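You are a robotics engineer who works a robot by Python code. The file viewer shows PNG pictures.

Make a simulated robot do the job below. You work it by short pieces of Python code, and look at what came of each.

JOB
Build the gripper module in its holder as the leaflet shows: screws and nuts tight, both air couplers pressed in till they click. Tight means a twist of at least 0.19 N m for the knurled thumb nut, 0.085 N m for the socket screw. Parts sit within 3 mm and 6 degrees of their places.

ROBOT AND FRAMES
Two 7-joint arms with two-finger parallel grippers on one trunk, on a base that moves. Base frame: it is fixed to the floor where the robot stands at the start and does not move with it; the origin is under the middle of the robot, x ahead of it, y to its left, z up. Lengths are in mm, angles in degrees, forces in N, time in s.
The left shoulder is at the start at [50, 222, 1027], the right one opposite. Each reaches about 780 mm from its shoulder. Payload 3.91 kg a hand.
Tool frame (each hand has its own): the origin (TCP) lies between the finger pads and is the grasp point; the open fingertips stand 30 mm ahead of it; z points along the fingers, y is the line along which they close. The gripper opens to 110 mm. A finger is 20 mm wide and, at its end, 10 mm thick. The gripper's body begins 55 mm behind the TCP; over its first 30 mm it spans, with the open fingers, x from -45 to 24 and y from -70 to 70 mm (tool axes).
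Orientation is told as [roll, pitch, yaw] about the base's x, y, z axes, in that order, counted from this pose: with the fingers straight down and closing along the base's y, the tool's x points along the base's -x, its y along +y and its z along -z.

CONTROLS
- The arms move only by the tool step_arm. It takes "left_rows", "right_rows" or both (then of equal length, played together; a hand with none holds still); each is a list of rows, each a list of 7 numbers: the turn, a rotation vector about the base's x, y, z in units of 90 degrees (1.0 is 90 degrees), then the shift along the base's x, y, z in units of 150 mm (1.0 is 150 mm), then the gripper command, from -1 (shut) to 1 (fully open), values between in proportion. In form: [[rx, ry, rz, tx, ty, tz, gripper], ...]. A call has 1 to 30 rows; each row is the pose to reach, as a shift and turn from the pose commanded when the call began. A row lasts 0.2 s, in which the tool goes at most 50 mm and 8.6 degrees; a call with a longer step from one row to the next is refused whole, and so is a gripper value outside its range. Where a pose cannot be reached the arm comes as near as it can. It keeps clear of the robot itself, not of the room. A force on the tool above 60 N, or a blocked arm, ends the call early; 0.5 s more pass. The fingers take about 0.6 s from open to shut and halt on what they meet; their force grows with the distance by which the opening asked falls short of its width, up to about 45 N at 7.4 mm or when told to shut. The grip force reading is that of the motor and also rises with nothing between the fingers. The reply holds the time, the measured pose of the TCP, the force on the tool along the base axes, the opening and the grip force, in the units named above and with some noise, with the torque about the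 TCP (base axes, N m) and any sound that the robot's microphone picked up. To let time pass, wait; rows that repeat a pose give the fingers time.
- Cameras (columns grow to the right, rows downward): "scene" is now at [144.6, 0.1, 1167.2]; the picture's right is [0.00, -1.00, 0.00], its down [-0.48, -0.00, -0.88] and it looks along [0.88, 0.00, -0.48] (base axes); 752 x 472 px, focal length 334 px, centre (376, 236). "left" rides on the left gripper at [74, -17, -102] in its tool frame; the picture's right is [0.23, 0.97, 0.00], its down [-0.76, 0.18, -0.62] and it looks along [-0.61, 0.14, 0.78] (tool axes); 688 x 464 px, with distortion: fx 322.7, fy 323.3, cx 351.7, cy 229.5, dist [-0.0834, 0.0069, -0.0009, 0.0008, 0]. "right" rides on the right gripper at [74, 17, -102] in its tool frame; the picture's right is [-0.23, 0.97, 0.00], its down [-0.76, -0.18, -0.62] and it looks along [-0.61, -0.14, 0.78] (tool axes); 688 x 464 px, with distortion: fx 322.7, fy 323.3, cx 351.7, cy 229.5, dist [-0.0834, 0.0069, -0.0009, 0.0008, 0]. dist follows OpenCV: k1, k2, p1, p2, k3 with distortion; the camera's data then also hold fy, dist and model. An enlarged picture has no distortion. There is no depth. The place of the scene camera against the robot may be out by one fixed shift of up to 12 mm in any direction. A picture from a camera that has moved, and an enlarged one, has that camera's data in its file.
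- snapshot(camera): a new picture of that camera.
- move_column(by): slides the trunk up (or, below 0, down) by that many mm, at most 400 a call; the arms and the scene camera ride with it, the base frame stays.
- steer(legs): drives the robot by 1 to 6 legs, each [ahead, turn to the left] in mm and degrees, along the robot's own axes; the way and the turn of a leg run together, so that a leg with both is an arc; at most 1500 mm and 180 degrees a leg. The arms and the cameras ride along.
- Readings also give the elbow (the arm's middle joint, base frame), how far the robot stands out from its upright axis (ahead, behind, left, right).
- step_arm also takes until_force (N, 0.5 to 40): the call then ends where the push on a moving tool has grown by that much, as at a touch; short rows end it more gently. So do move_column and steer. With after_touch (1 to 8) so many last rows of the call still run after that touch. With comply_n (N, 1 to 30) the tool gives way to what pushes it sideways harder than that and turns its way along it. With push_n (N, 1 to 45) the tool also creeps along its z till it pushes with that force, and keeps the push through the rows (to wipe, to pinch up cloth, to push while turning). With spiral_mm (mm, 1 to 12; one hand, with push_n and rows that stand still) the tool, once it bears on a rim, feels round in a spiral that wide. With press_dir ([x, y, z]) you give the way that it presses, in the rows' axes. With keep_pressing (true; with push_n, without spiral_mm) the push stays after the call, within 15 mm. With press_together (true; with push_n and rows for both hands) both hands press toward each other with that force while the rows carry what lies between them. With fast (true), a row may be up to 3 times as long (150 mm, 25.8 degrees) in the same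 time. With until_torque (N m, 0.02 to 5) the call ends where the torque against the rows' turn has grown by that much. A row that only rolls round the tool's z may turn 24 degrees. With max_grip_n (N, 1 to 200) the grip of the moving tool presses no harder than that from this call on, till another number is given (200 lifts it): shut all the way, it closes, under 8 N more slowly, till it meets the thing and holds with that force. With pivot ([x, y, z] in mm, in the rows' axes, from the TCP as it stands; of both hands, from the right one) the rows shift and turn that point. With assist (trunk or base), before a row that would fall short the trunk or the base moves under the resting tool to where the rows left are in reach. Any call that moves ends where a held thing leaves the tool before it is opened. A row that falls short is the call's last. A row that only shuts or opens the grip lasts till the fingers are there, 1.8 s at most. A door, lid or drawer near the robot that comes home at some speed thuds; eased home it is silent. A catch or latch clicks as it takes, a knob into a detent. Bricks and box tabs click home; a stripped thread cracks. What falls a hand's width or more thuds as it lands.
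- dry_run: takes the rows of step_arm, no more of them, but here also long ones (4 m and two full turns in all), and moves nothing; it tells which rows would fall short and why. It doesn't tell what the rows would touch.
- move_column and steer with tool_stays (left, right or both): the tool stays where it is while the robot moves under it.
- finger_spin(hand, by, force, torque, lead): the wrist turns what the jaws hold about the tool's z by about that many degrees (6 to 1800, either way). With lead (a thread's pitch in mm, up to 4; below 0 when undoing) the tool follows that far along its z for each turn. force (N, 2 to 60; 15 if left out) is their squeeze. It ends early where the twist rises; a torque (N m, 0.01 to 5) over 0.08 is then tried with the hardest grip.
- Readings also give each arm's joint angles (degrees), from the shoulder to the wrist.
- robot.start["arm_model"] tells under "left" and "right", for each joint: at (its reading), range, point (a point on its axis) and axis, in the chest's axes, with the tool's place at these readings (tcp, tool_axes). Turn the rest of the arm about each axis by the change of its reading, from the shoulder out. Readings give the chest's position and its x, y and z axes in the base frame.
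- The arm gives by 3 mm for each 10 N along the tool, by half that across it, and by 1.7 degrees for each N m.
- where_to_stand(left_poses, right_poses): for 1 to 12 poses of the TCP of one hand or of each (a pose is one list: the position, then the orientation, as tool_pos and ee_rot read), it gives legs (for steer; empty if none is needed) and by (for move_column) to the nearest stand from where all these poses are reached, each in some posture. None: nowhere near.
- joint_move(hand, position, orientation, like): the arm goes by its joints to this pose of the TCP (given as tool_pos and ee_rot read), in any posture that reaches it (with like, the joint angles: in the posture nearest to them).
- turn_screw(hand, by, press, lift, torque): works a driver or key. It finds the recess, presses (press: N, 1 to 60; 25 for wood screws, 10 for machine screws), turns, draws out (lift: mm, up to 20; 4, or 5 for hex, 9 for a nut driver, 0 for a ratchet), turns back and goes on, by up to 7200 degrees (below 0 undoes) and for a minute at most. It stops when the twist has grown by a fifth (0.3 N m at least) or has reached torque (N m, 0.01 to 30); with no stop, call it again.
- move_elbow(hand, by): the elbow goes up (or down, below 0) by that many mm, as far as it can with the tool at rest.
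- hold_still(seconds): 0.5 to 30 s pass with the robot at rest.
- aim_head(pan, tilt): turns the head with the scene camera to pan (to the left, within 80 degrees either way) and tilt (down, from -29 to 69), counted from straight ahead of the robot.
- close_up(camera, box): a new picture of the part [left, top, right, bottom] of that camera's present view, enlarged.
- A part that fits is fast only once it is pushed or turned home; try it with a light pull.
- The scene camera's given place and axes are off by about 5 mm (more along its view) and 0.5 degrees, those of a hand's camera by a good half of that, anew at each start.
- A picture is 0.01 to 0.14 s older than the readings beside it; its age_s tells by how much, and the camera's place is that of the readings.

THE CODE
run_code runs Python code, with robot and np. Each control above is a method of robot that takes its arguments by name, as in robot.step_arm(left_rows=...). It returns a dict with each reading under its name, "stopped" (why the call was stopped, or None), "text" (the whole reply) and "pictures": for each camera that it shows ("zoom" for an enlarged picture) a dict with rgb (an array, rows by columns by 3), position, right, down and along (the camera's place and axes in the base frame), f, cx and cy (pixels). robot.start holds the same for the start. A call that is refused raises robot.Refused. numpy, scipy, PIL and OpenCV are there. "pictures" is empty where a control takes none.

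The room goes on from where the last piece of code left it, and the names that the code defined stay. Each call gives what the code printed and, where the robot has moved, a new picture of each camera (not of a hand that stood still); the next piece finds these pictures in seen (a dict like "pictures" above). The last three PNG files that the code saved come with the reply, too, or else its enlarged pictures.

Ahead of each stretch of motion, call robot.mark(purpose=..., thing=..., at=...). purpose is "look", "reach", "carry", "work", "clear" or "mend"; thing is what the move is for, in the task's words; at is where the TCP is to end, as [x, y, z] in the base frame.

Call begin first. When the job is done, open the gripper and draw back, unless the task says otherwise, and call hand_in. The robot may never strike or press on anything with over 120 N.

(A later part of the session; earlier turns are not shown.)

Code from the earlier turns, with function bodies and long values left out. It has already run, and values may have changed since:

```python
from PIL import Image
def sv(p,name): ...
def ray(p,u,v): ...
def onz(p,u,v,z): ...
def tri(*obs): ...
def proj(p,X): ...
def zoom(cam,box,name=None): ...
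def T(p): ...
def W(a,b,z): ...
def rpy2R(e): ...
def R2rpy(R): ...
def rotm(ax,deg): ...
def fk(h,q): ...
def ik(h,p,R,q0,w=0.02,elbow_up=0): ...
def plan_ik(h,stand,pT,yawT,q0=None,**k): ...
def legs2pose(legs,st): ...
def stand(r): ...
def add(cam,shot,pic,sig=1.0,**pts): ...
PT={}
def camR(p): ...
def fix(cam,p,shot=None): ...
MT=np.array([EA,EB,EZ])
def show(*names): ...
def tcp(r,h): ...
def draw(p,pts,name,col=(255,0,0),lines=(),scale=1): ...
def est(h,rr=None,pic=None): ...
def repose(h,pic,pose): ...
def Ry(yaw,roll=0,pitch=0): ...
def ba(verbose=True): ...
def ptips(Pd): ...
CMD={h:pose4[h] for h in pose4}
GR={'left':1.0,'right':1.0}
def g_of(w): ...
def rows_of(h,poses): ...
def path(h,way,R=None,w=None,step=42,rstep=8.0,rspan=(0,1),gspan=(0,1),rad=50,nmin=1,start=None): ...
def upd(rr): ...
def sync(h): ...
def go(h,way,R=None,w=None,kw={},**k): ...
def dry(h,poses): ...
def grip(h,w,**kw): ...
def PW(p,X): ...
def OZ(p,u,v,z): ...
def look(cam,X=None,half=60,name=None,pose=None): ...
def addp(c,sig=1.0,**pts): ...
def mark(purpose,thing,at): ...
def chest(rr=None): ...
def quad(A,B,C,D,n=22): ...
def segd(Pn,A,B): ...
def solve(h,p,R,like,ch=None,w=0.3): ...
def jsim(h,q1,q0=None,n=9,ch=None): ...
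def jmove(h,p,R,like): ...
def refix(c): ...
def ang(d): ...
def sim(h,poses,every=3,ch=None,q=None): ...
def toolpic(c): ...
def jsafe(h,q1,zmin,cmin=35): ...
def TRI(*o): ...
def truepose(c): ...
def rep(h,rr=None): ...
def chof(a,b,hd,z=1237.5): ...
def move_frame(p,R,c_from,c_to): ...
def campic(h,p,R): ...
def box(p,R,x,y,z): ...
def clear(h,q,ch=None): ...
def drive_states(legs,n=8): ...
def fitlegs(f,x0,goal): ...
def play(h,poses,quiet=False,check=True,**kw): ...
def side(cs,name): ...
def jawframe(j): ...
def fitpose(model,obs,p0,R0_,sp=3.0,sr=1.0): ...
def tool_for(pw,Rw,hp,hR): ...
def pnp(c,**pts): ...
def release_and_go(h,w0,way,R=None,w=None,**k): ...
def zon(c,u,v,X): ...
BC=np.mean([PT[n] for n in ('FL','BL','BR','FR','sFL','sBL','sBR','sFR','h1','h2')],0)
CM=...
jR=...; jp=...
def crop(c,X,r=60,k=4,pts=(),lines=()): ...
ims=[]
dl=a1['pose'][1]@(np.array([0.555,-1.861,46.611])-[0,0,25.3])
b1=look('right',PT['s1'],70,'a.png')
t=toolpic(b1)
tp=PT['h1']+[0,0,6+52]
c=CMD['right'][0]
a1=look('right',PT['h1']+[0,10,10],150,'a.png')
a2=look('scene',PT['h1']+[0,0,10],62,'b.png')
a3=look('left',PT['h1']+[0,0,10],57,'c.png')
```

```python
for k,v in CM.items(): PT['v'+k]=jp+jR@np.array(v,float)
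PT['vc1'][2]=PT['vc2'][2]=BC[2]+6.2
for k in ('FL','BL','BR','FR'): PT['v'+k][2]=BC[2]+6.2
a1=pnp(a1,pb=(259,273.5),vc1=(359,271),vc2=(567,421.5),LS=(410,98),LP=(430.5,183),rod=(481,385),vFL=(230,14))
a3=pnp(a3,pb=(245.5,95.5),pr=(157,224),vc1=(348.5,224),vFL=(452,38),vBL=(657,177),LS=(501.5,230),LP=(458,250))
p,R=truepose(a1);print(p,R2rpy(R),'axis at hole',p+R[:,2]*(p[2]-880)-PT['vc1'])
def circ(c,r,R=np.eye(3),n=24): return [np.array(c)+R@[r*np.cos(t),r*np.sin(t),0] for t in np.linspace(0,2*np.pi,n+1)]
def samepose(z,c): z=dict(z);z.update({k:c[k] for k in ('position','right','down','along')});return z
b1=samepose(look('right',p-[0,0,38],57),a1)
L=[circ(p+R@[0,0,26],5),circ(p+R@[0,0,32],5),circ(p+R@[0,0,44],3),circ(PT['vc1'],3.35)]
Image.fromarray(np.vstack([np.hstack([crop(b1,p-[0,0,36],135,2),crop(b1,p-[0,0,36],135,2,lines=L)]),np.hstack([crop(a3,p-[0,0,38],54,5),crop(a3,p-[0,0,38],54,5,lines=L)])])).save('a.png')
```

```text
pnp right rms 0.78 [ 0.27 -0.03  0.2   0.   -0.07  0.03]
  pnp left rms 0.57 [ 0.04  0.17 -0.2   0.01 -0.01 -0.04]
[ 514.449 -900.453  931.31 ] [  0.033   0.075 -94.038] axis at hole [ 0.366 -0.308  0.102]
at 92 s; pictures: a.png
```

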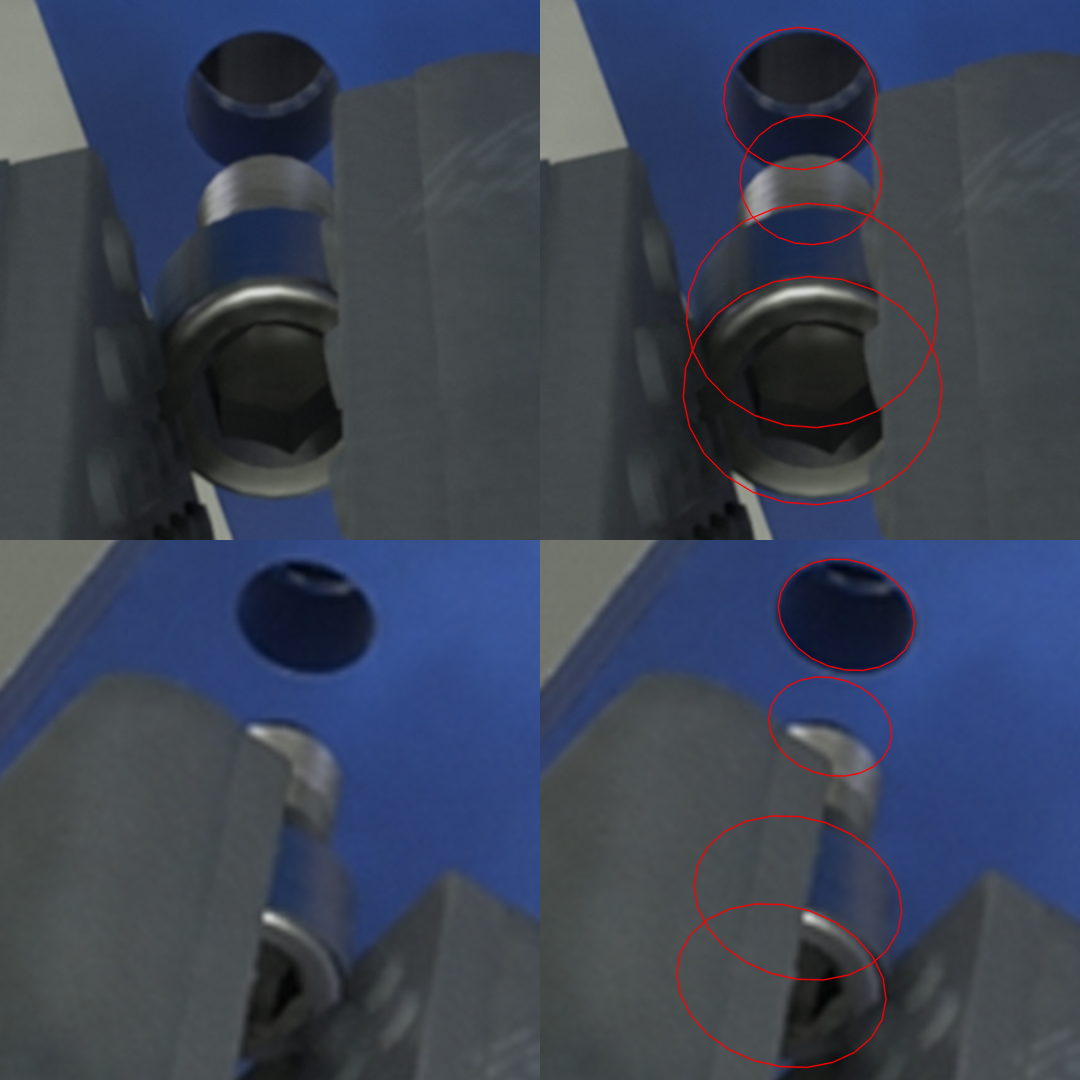

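```python
c=CMD['right'][0]+[-0.3,0.25,0]
go('right',[c-[0,0,5],c-[0,0,20]],rad=2,step=6,kw=dict(until_force=4))
a1=look('right',PT['h1']+[0,10,10],150,'a.png');a3=look('left',PT['h1']+[0,0,10],57,'c.png')
```

```text
right t 94.8 pos [ 514.5 -900.1  916.3] cmd [ 514.3 -900.3  916.2] rpy [  0.1   0.2 -94. ] F [-0.3 -0.8  0.8] M [ 0.07  0.01 -0.02] w 7.6 gf 44.7 q [  79.   16. -106.  113. -108.   77.   21.] elb [  577. -1174.  1178.] {'stopped': "stopped in row 10 (right hand): the force on the tool changed by as much as was asked; the commanded pose now lies on the row's line, as far along as the tool got"}
at 95 s; pictures: scene, right, a.png, c.png
```

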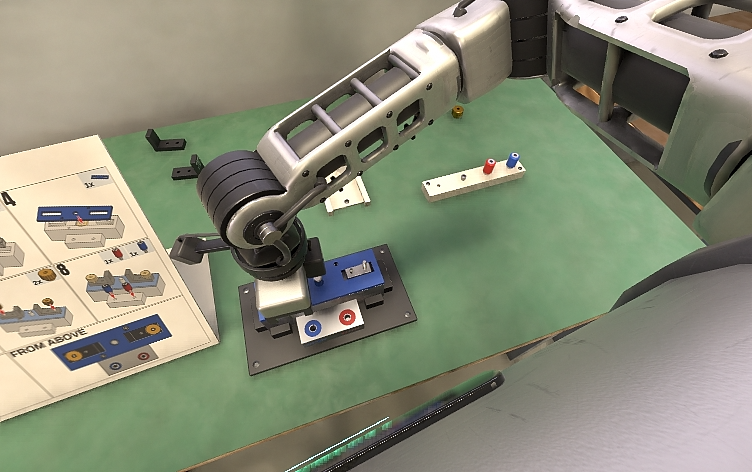

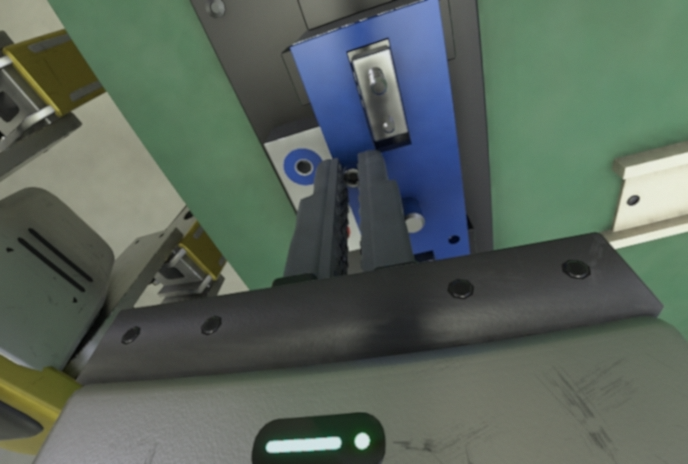

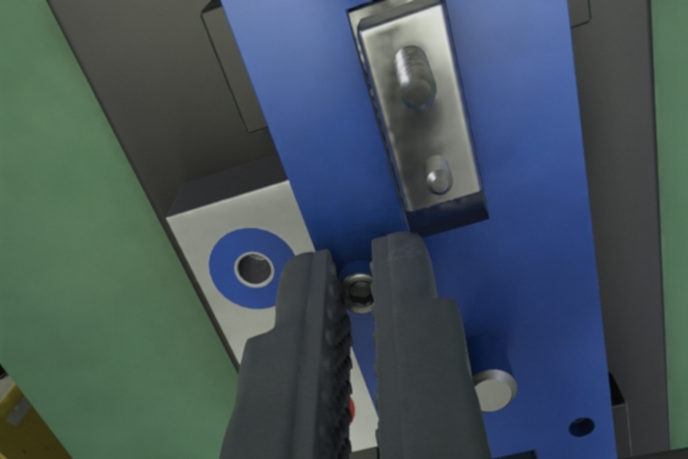

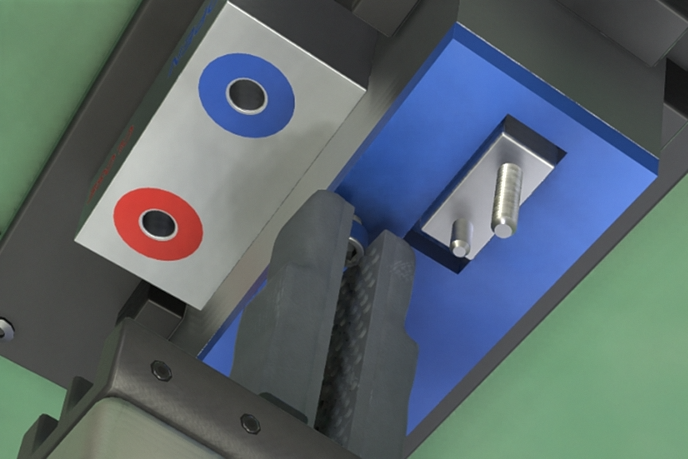

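```python
mark('work','first socket screw',CMD['right'][0]-[0,0,4])
r=upd(robot.finger_spin(hand='right',by=720,force=20,lead=1.0));sync('right');GR['right']=g_of(r['right_gripper_width']);rep('right');print(r['text'])
a1=look('right',PT['h1']+[0,5,10],130,'a.png');a2=look('scene',PT['h1']+[0,0,10],62,'b.png');a3=look('left',PT['h1']+[0,0,10],57,'c.png')
```

```text
right t 122.8 pos [ 514.  -899.7  915.3] cmd [ 514.  -900.   915.1] rpy [ -0.1   0.6 -95.1] F [-0.6 -0.1  0.1] M [-0.01 -0.   -0.01] w 15.8 gf 0.0 q [  71.   18.  -98.  113. -113.   84.   19.] elb [  566. -1184.  1138.] {'fingers rolled': 720.0, 'strokes': 6}
t: 122.8
left_tool_pos: [722.4, -413.9, 1174.7]
left_ee_rot: [-0.3, -21.9, -40.3]
left_force: [0.2, 0.4, 0.1]
left_mean force: [-0.03, -0.21, -0.1]
left_ft_torque: [-0.01, 0.0, -0.03]
left_gripper_width: 100.9
left_grasp_force: 0.0
left_joint angles: [134.0, 79.2, -103.6, 142.0, 122.4, -80.0, -9.1]
left_elbow: [419.8, -240.7, 1283.1]
right_tool_pos: [870.4, -562.2, 915.3]
right_ee_rot: [-0.1, 0.6, -67.7]
right_force: [-0.5, -0.4, 0.1]
right_mean force: [-0.21, 0.18, -0.05]
right_ft_torque: [-0.01, -0.01, -0.01]
right_gripper_width: 15.8
right_grasp_force: 0.0
right_joint angles: [70.8, 18.3, -98.1, 113.4, -112.6, 84.2, 18.8]
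right_elbow: [1047.4, -790.4, 1137.8]
trunk travel left (down, up): [-478.0, 4.0]
robot x, y, heading: [614.2, -719.8, 33.6]
stands out: [383.0, 293.0, 572.0, 352.0]
chest position: [613.6, -723.0, 1236.5]
chest axes: [[0.8327, 0.5538, 0.0], [-0.5538, 0.8327, 0.0], [0.0, 0.0, 1.0]]
head pan, tilt: [-25.0, 58.0]
fingers rolled: 720.0
strokes: 6
at 123 s; pictures: scene, right, a.png, b.png, c.png
```

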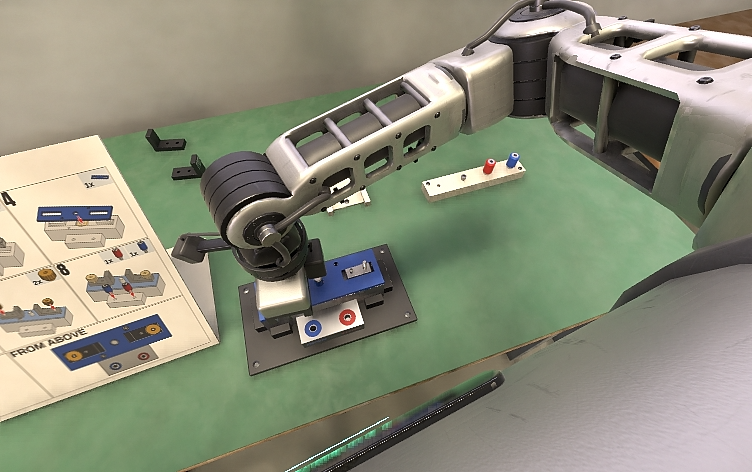

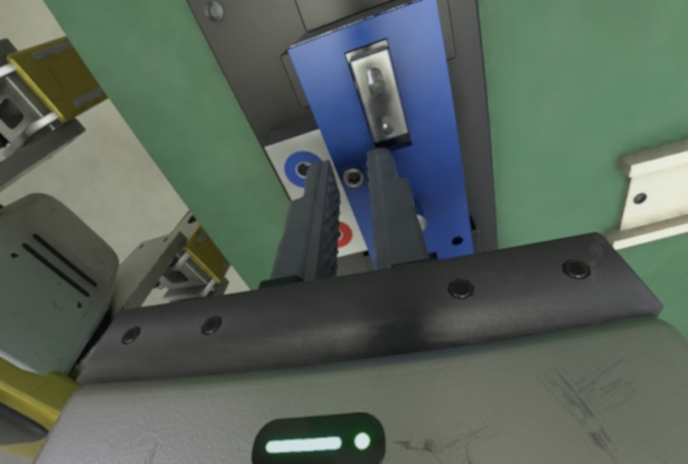

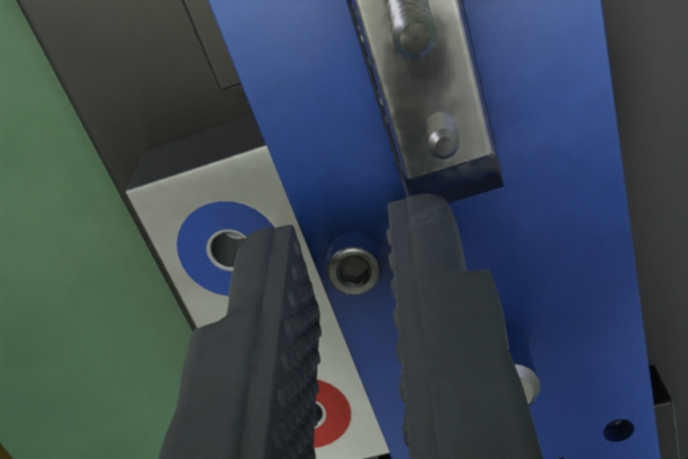

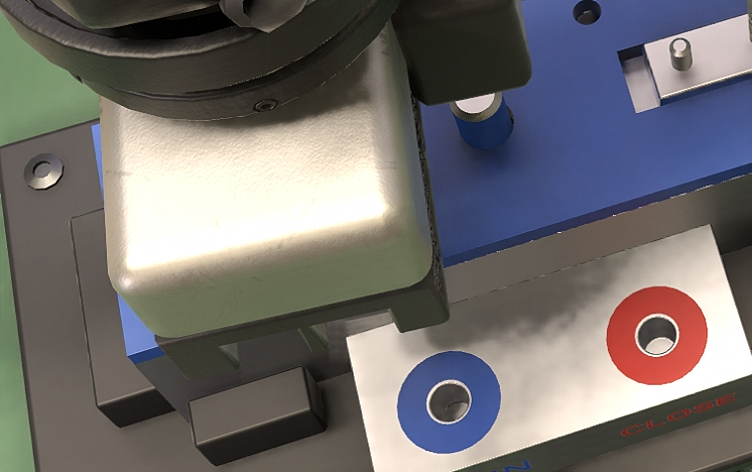

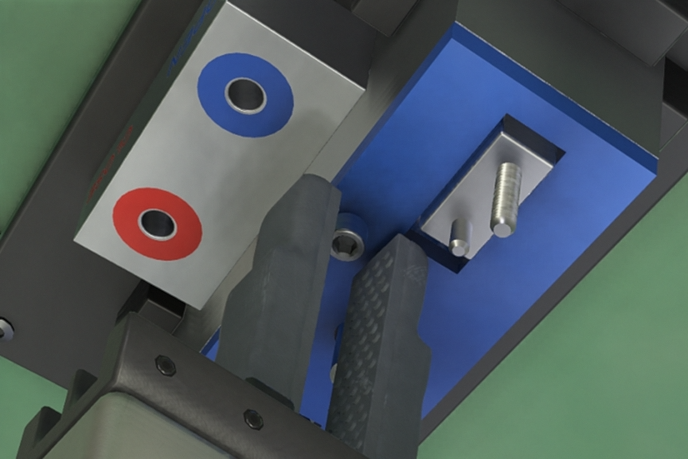

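```python
a1=pnp(a1,pb=(229,250),vc2=(619,430),LS=(414,39),LP=(443,143))
a3=pnp(a3,pb=(246,95.5),pr=(157,224),vFL=(452,38),vBL=(657,177),LS=(501.5,230),LP=(458,250))
print(zon(a1,353,271,PT['h1']),zon(a3,346,245,PT['h1']),truepose(a1)[0],R2rpy(truepose(a1)[1]))
b1=samepose(look('right',PT['h1']+[0,0,12],57),a1)
X=PT['h1']+[0,0,12]
L=[circ(PT['h1']+[0,0,6.2],5),circ(PT['h1']+[0,0,12.2],5)]
Image.fromarray(np.vstack([np.hstack([crop(b1,X,135,2),crop(b1,X,135,2,lines=L)]),np.hstack([crop(a3,X,54,5),crop(a3,X,54,5,lines=L)])])).save('a.png')
```

```text
pnp right rms 1.29 [ 0.39 -0.38  0.3  -0.01 -0.08  0.07]
  pnp left rms 0.64 [ 0.02  0.07 -0.27  0.02 -0.01 -0.05]
(887.8, 0.0) (887.4, 0.3) [ 514.228 -899.977  914.61 ] [ -0.08    0.552 -95.185]
at 123 s; pictures: a.png
```

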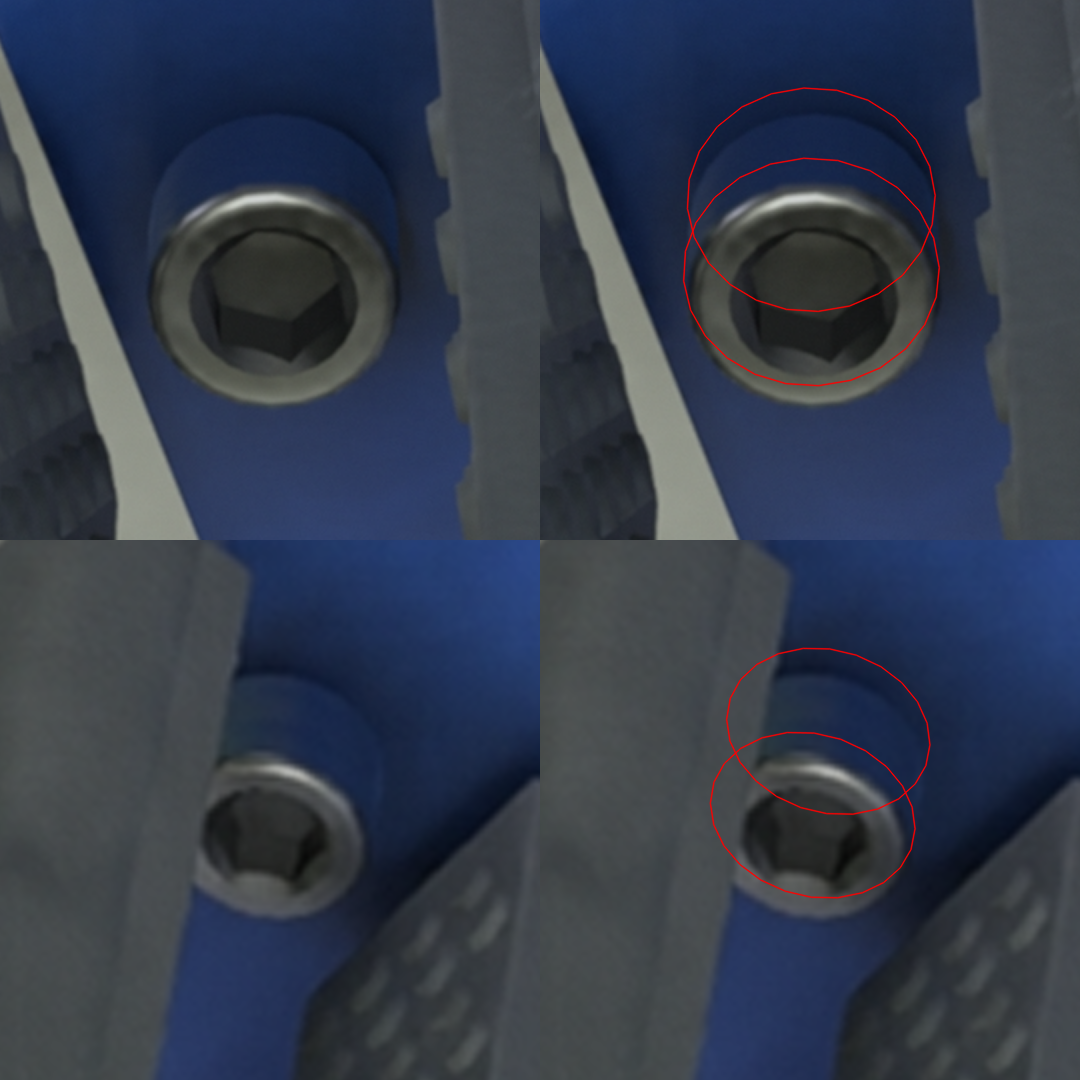

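```python
def spin(h,**k):
    r=upd(robot.finger_spin(hand=h,**k));sync(h);GR[h]=g_of(r[h+'_gripper_width']);rep(h);print(r['text'][r['text'].index('head pan'):]);return r
spin('right',by=840,force=25,lead=0.8,torque=0.16)
a1=look('right',PT['h1']+[0,5,10],130,'a.png');b1=look('right',PT['h1']+[0,0,12],57,'b.png');a3=look('left',PT['h1']+[0,0,10],57,'c.png')
```

```text
right t 156.6 pos [ 513.7 -901.1  913.1] cmd [ 513.5 -901.   912.9] rpy [  -0.1    0.4 -117.1] F [-0.4 -0.4 -0.3] M [-0.   -0.02 -0.02] w 14.6 gf 0.1 q [  64.   19.  -92.  113. -116.   90.   38.] elb [  552. -1188.  1110.] {'stopped': 'the twist at the wrist rose to the torque asked for', 'fingers rolled': 741.0, 'strokes': 7}
head pan, tilt: [-25.0, 58.0]
fingers rolled: 741.0
strokes: 7
stopped: the twist at the wrist rose to the torque asked for
at 157 s; pictures: scene, right, a.png, b.png, c.png
```

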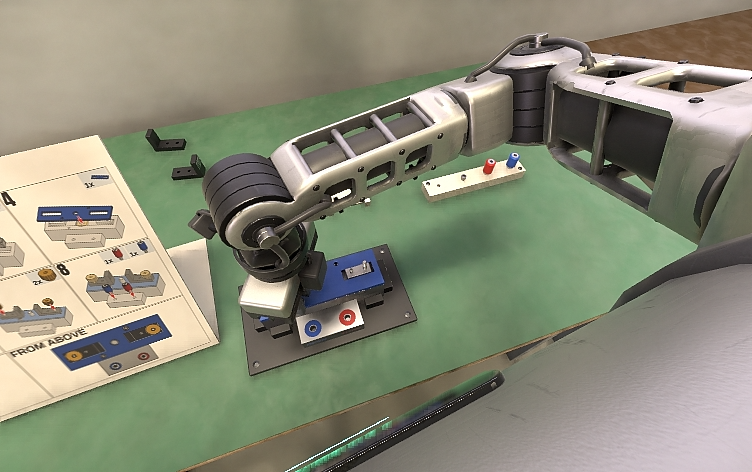

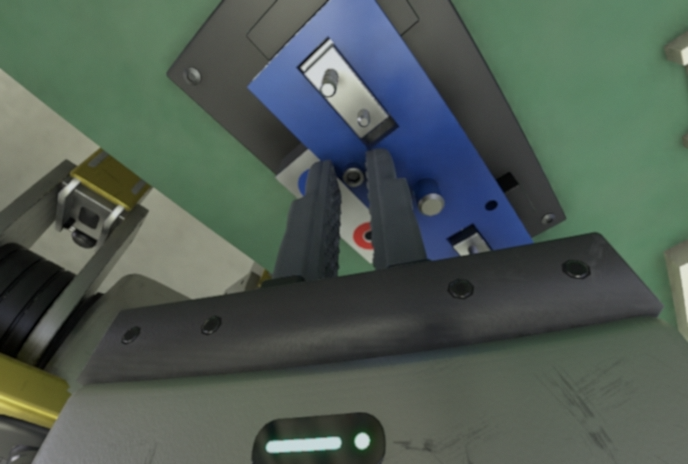

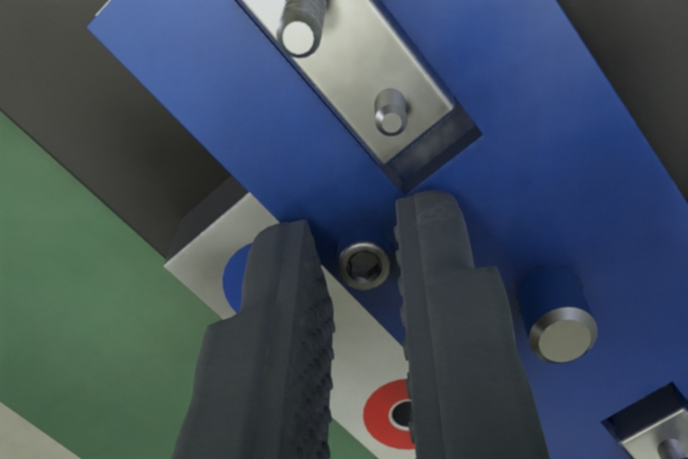

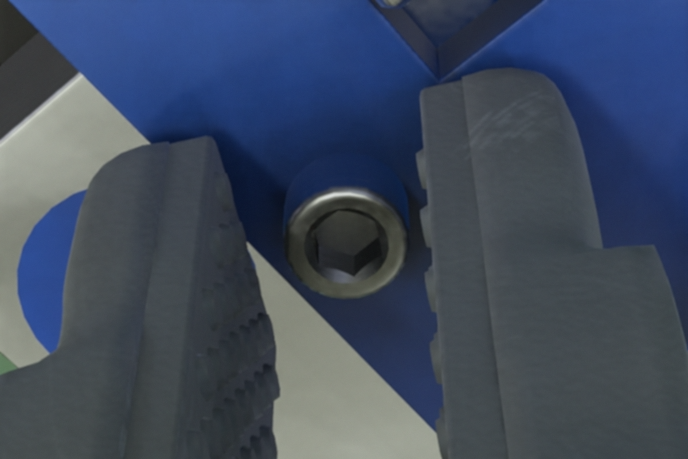

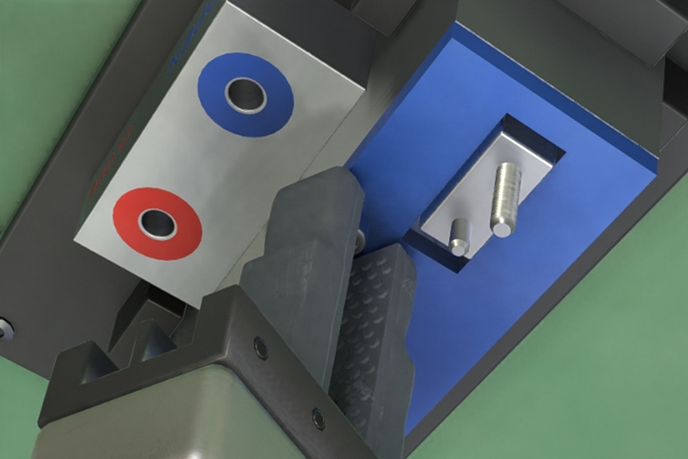

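```python
a1=pnp(a1,vFL=(86,27),LS=(298,37),LP=(392,122),rod=(565,341),pr=(404,414.5))
hz=zon(a1,364.5,266,PT['h1']);print('head top',hz,'expected',BC[2]+12.1)
assert abs(hz[0]-BC[2]-12.1)<0.7
c=CMD['right'][0]
tgt=np.array([PT['s2'][0],PT['s2'][1],848.9-4.3+30])
mark('reach','second socket screw',tgt)
pp=path('right',[c+[0,0,48],tgt+[0,0,78],tgt+[-1,0.4,22]],Ry(-90),w=24,gspan=(.25,.8),rspan=(.15,.8),rad=(20,45),step=38)
sim('right',pp,every=5);play('right',pp)
a1=look('right',PT['s2'],70,'a.png');a2=look('scene',BC+[-10,0,5],85,'b.png');a3=look('left',BC+[-5,0,10],66,'c.png')
print(PW(toolpic(a1),[0,0,a1['pose'][0][2]-848.9]))
```

```text
pnp right rms 1.56 [-0.21 -1.23 -0.27  0.02  0.11 -0.08]
head top (885.3, 0.3) expected 885.7976411544729
0 [ 514. -901.  927.] [  66.   19.  -91.  115. -115.   91.   39.] 0.1 elb [  555. -1188.  1118.] [379. 143. 120. 123.  64. 103.]
5 [  578. -1035.   958.] [  71.   46.  -87.  121. -107.   88.    7.] 0.4 elb [  515. -1317.  1164.] [480. 236. 229. 232. 172. 231.]
10 [  660. -1205.   953.] [  72.   67.  -85.  104. -100.   80.  -46.] 0.4 elb [  444. -1389.  1195.] [488. 393. 395. 402. 335. 406.]
13 [  674. -1235.   897.] [  67.   65.  -88.   95. -102.   72.  -53.] 0.1 elb [  446. -1385.  1180.] [488. 420. 425. 432. 368. 436.]
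right t 159.9 pos [  675.1 -1233.7   895.8] cmd [  673.7 -1234.8   896.6] rpy [ -0.1  -0.1 -90.4] F [ 0.2  0.4 -1.1] M [-0.02  0.   -0.01] w 23.6 gf 0.0 q [  67.   65.  -88.   94. -101.   72.  -52.] elb [  448. -1381.  1179.] 
[338.801 225.354]
at 160 s; pictures: scene, right, a.png, b.png, c.png
```

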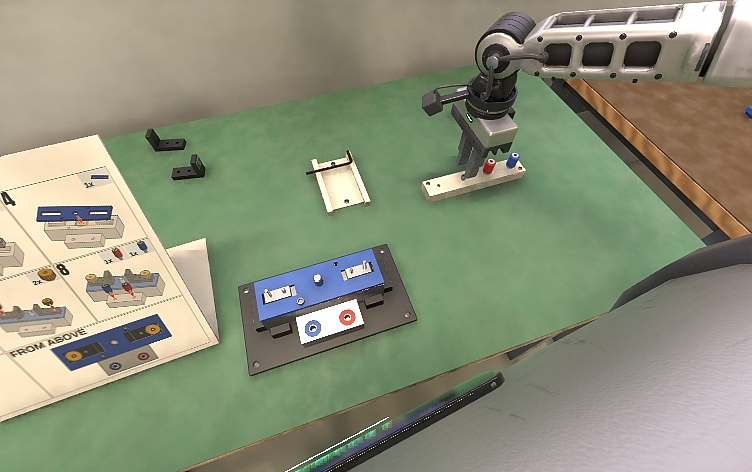

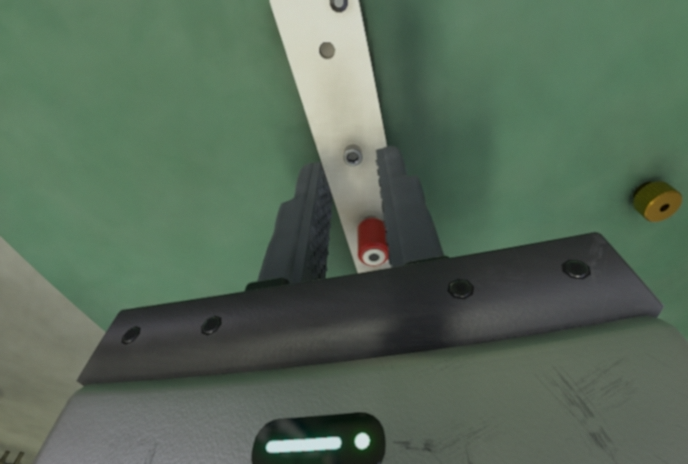

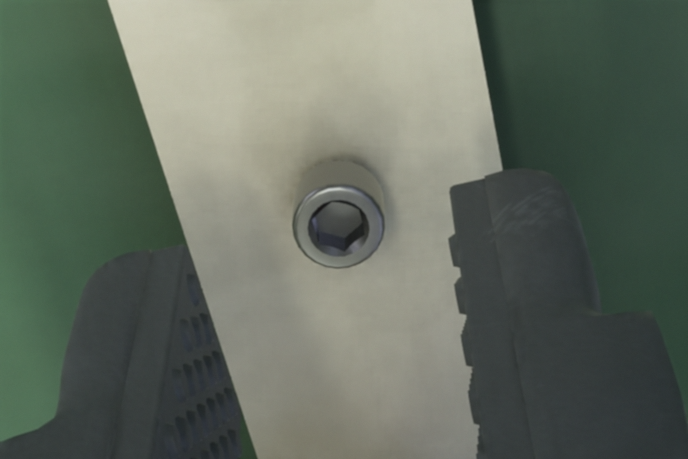

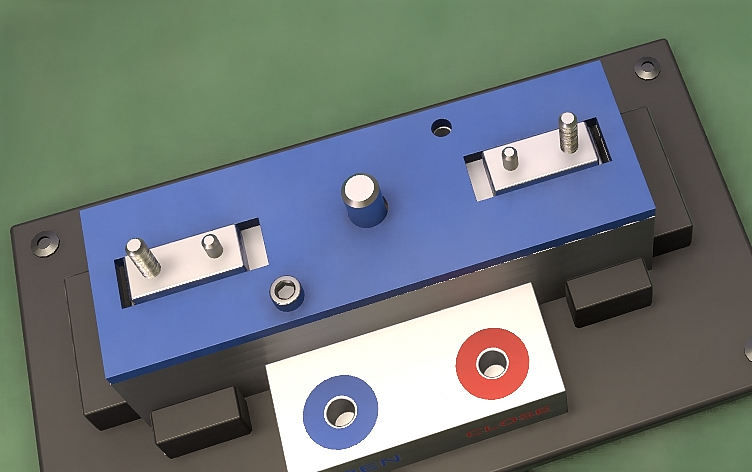

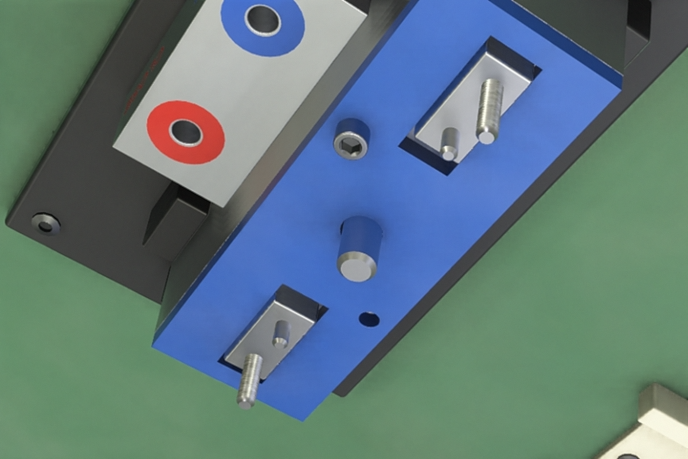

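```python
a2=pnp(a2,FL=(110,384),FR=(655,216),pb=(340.5,412.5),pr=(492.5,363.5));a3=pnp(a3,pb=(262.5,19.5),pr=(185.5,132.5),vc2=(369.5,319.5),vBL=(623,89),vBR=(302,421))
print(TRI((a2,286,290),(a3,349,146)));PT['sc1']=TRI((a2,286,290),(a3,349,146))[0]
c=CMD['right'][0]+[0,-0.1,-(a1['pose'][0][2]-848.9-25.6)]
go('right',[c],w=18,step=25)
grip('right',0)
tp=PT['h2']+[0,0,6+50]
mark('carry','second socket screw',tp-[0,0,14])
go('right',[c+[0,0,85],tp+[0,0,38],tp],Ry(-94),rad=(42,18),step=34,rspan=(.2,.8))
a1=look('right',PT['h2']+[-10,10,10],190,'a.png');b1=look('right',tp-[0,0,38],57,'b.png');a3=look('left',PT['h2']+[0,20,10],57,'c.png')
```

```text
pnp scene rms 0.24 [-0.2  -0.05  0.74  0.04 -0.01  0.02]
  pnp left rms 0.36 [-0.26 -0.04  0.47  0.02 -0.02  0.03]
(array([ 513.8, -900.3,  885.8]), [0.1, 0.1])
right t 160.9 pos [  676.7 -1232.7   874.2] cmd [  673.7 -1234.9   874.9] rpy [ -0.1  -0.2 -90.4] F [-0.3  0.  -0.7] M [-0.01 -0.   -0.01] w 19.5 gf 0.0 q [  65.   63.  -89.   92. -103.   69.  -53.] elb [  451. -1380.  1169.] 
right t 161.4 pos [  675.7 -1234.3   875.2] cmd [  673.7 -1234.9   874.9] rpy [ -0.1  -0.2 -90.4] F [ 0.5 -1.  -0.3] M [ 0.04 -0.03 -0.02] w 7.6 gf 45.2 q [  65.   63.  -89.   92. -102.   69.  -53.] elb [  450. -1380.  1174.] 
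right t 164.7 pos [ 557.  -959.4  930. ] cmd [ 556.2 -960.2  929.7] rpy [  0.    0.2 -94.2] F [-0.6 -0.3 -0.4] M [-0.02 -0.04  0.01] w 7.6 gf 45.3 q [  68.   31.  -90.  116. -112.   88.    6.] elb [  545. -1252.  1135.]
at 165 s; pictures: scene, right, a.png, b.png, c.png
```

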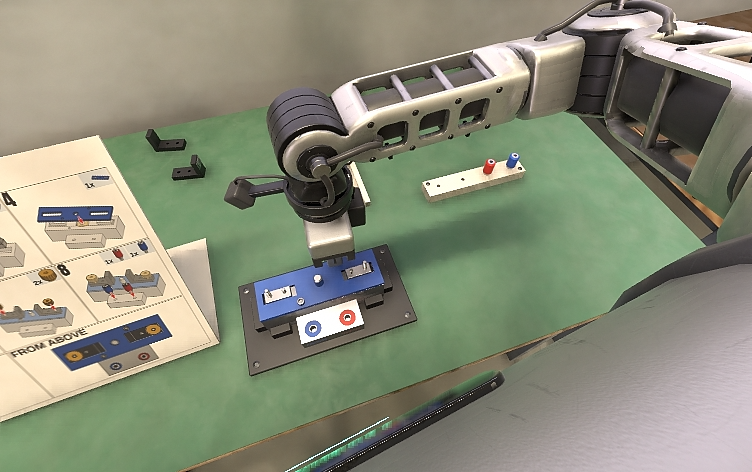

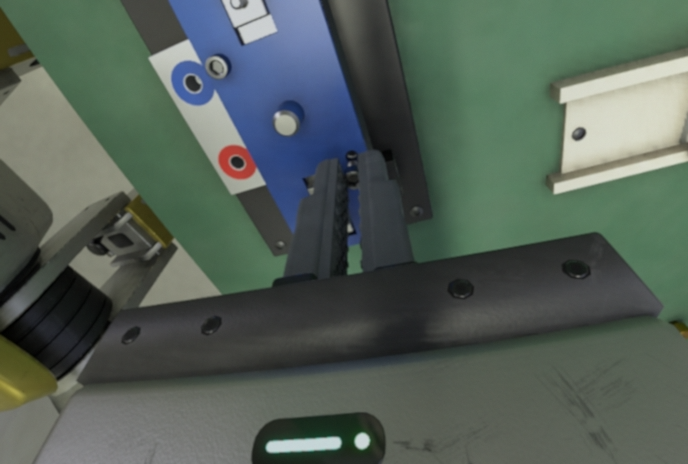

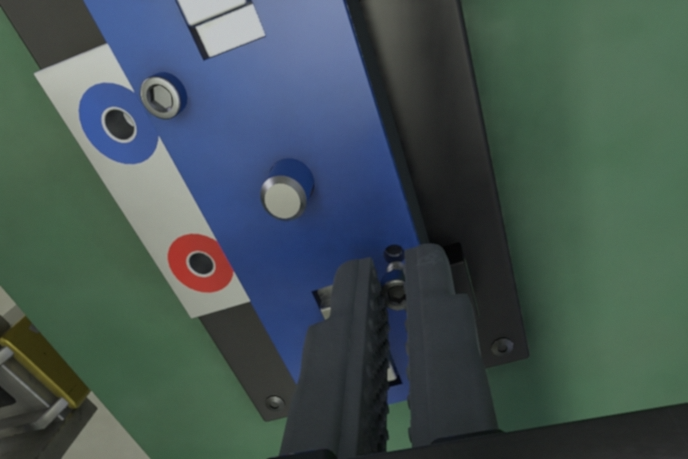

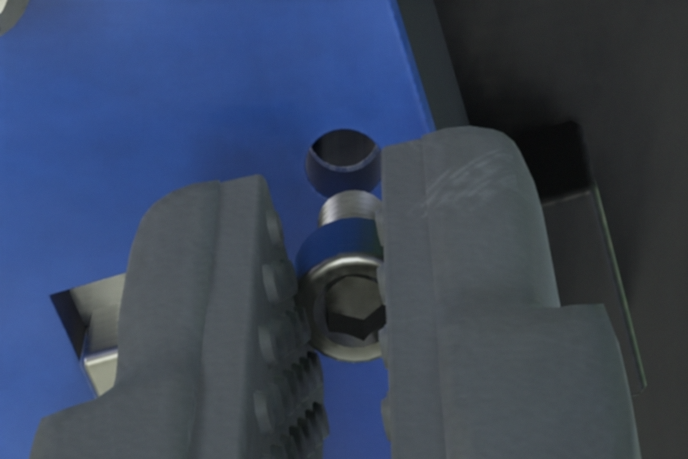

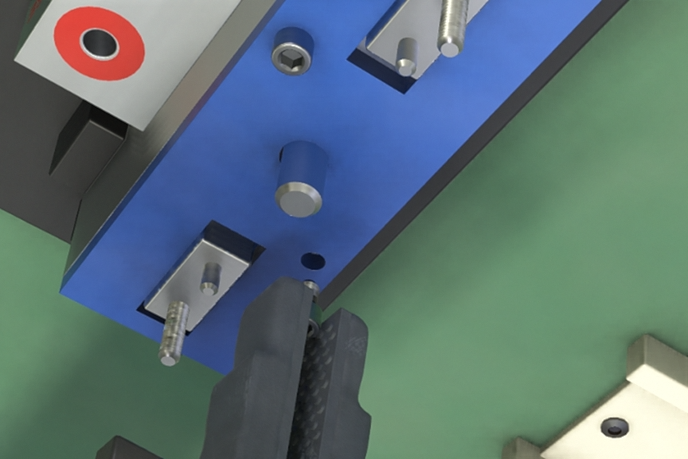

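```python
a1=pnp(a1,pb=(119,124),pr=(201,263.5),sc1=(160,98),rod=(283,201),vc2=(394,253))
b1=samepose(b1,a1);p,R=truepose(a1);hs=OZ(toolpic(b1),357,309,25.6);print(p,hs)
e=OZ(b1,343.5,164,879.9)-(p+R@[hs[0],hs[1],p[2]-880]);print(e)
assert np.abs(e[:2]).max()<2.5
c=CMD['right'][0]+[e[0]*.9,e[1]*.9,0]
go('right',[c-[0,0,4],c-[0,0,19]],rad=2,step=6,kw=dict(until_force=4))
b1=look('right',PT['h2']+[0,0,14],57,'b.png');a3=look('left',PT['h2']+[0,20,10],57,'c.png')
```

```text
pnp right rms 0.82 [-0.28  0.36  0.53 -0.03  0.02 -0.01]
[ 556.487 -960.179  929.591] [-0.943  0.296 25.6  ]
[-0.811  0.81  -0.098]
right t 166.8 pos [ 556.6 -958.1  916. ] cmd [ 556.5 -958.5  915.7] rpy [  0.    0.1 -94.2] F [ 1.  -0.4  0.2] M [-0.04 -0.    0.03] w 7.6 gf 44.9 q [  67.   31.  -91.  115. -114.   87.    6.] elb [  547. -1247.  1132.] {'stopped': "stopped in row 8 (right hand): the force on the tool changed by as much as was asked; the commanded pose now lies on the row's line, as far along as the tool got"}
at 167 s; pictures: scene, right, b.png, c.png
```

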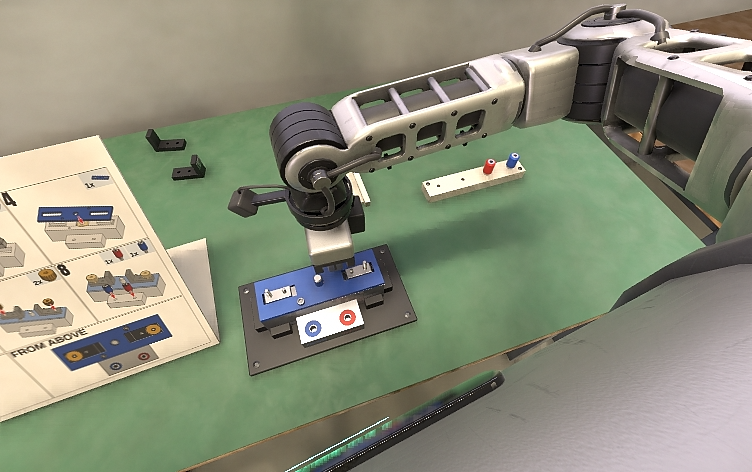

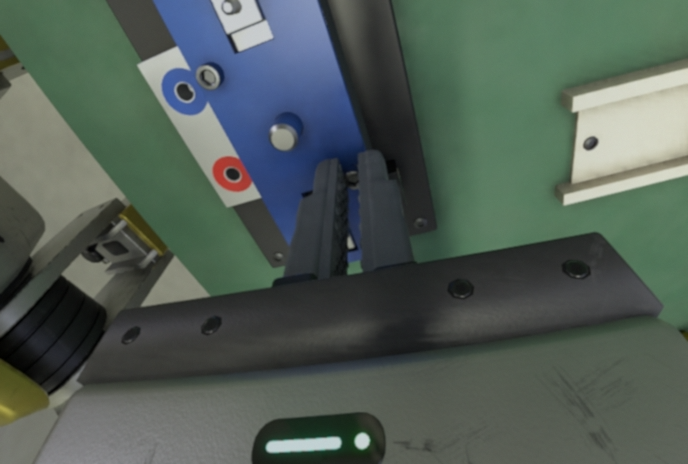

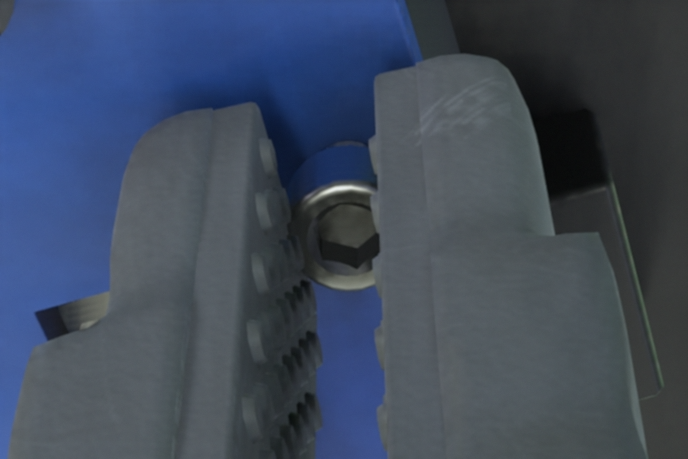

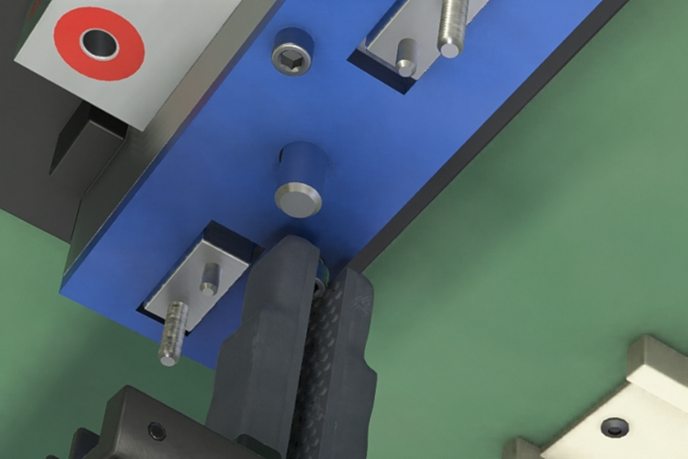

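```python
mark('work','second socket screw',CMD['right'][0]-[0,0,3])
spin('right',by=1680,force=22,lead=0.65,torque=0.16)
a1=look('right',PT['h2']+[-10,10,10],190,'a.png');b1=look('right',PT['h2']+[0,0,12],57,'b.png');a3=look('left',PT['h2']+[0,20,10],57,'c.png')
```

```text
right t 228.0 pos [ 556.6 -960.2  912.3] cmd [ 556.6 -960.1  912.3] rpy [ -0.8  -1.  -54.3] F [-0.1 -0.6 -0.5] M [-0.02  0.01  0.03] w 15.3 gf 0.0 q [  67.   30.  -92.  114. -114.   87.  -34.] elb [  544. -1242.  1134.] {'stopped': 'the twist at the wrist rose to the torque asked for', 'fingers rolled': 1459.0, 'strokes': 12}
head pan, tilt: [-25.0, 58.0]
fingers rolled: 1459.0
strokes: 12
stopped: the twist at the wrist rose to the torque asked for
at 228 s; pictures: scene, right, a.png, b.png, c.png
```

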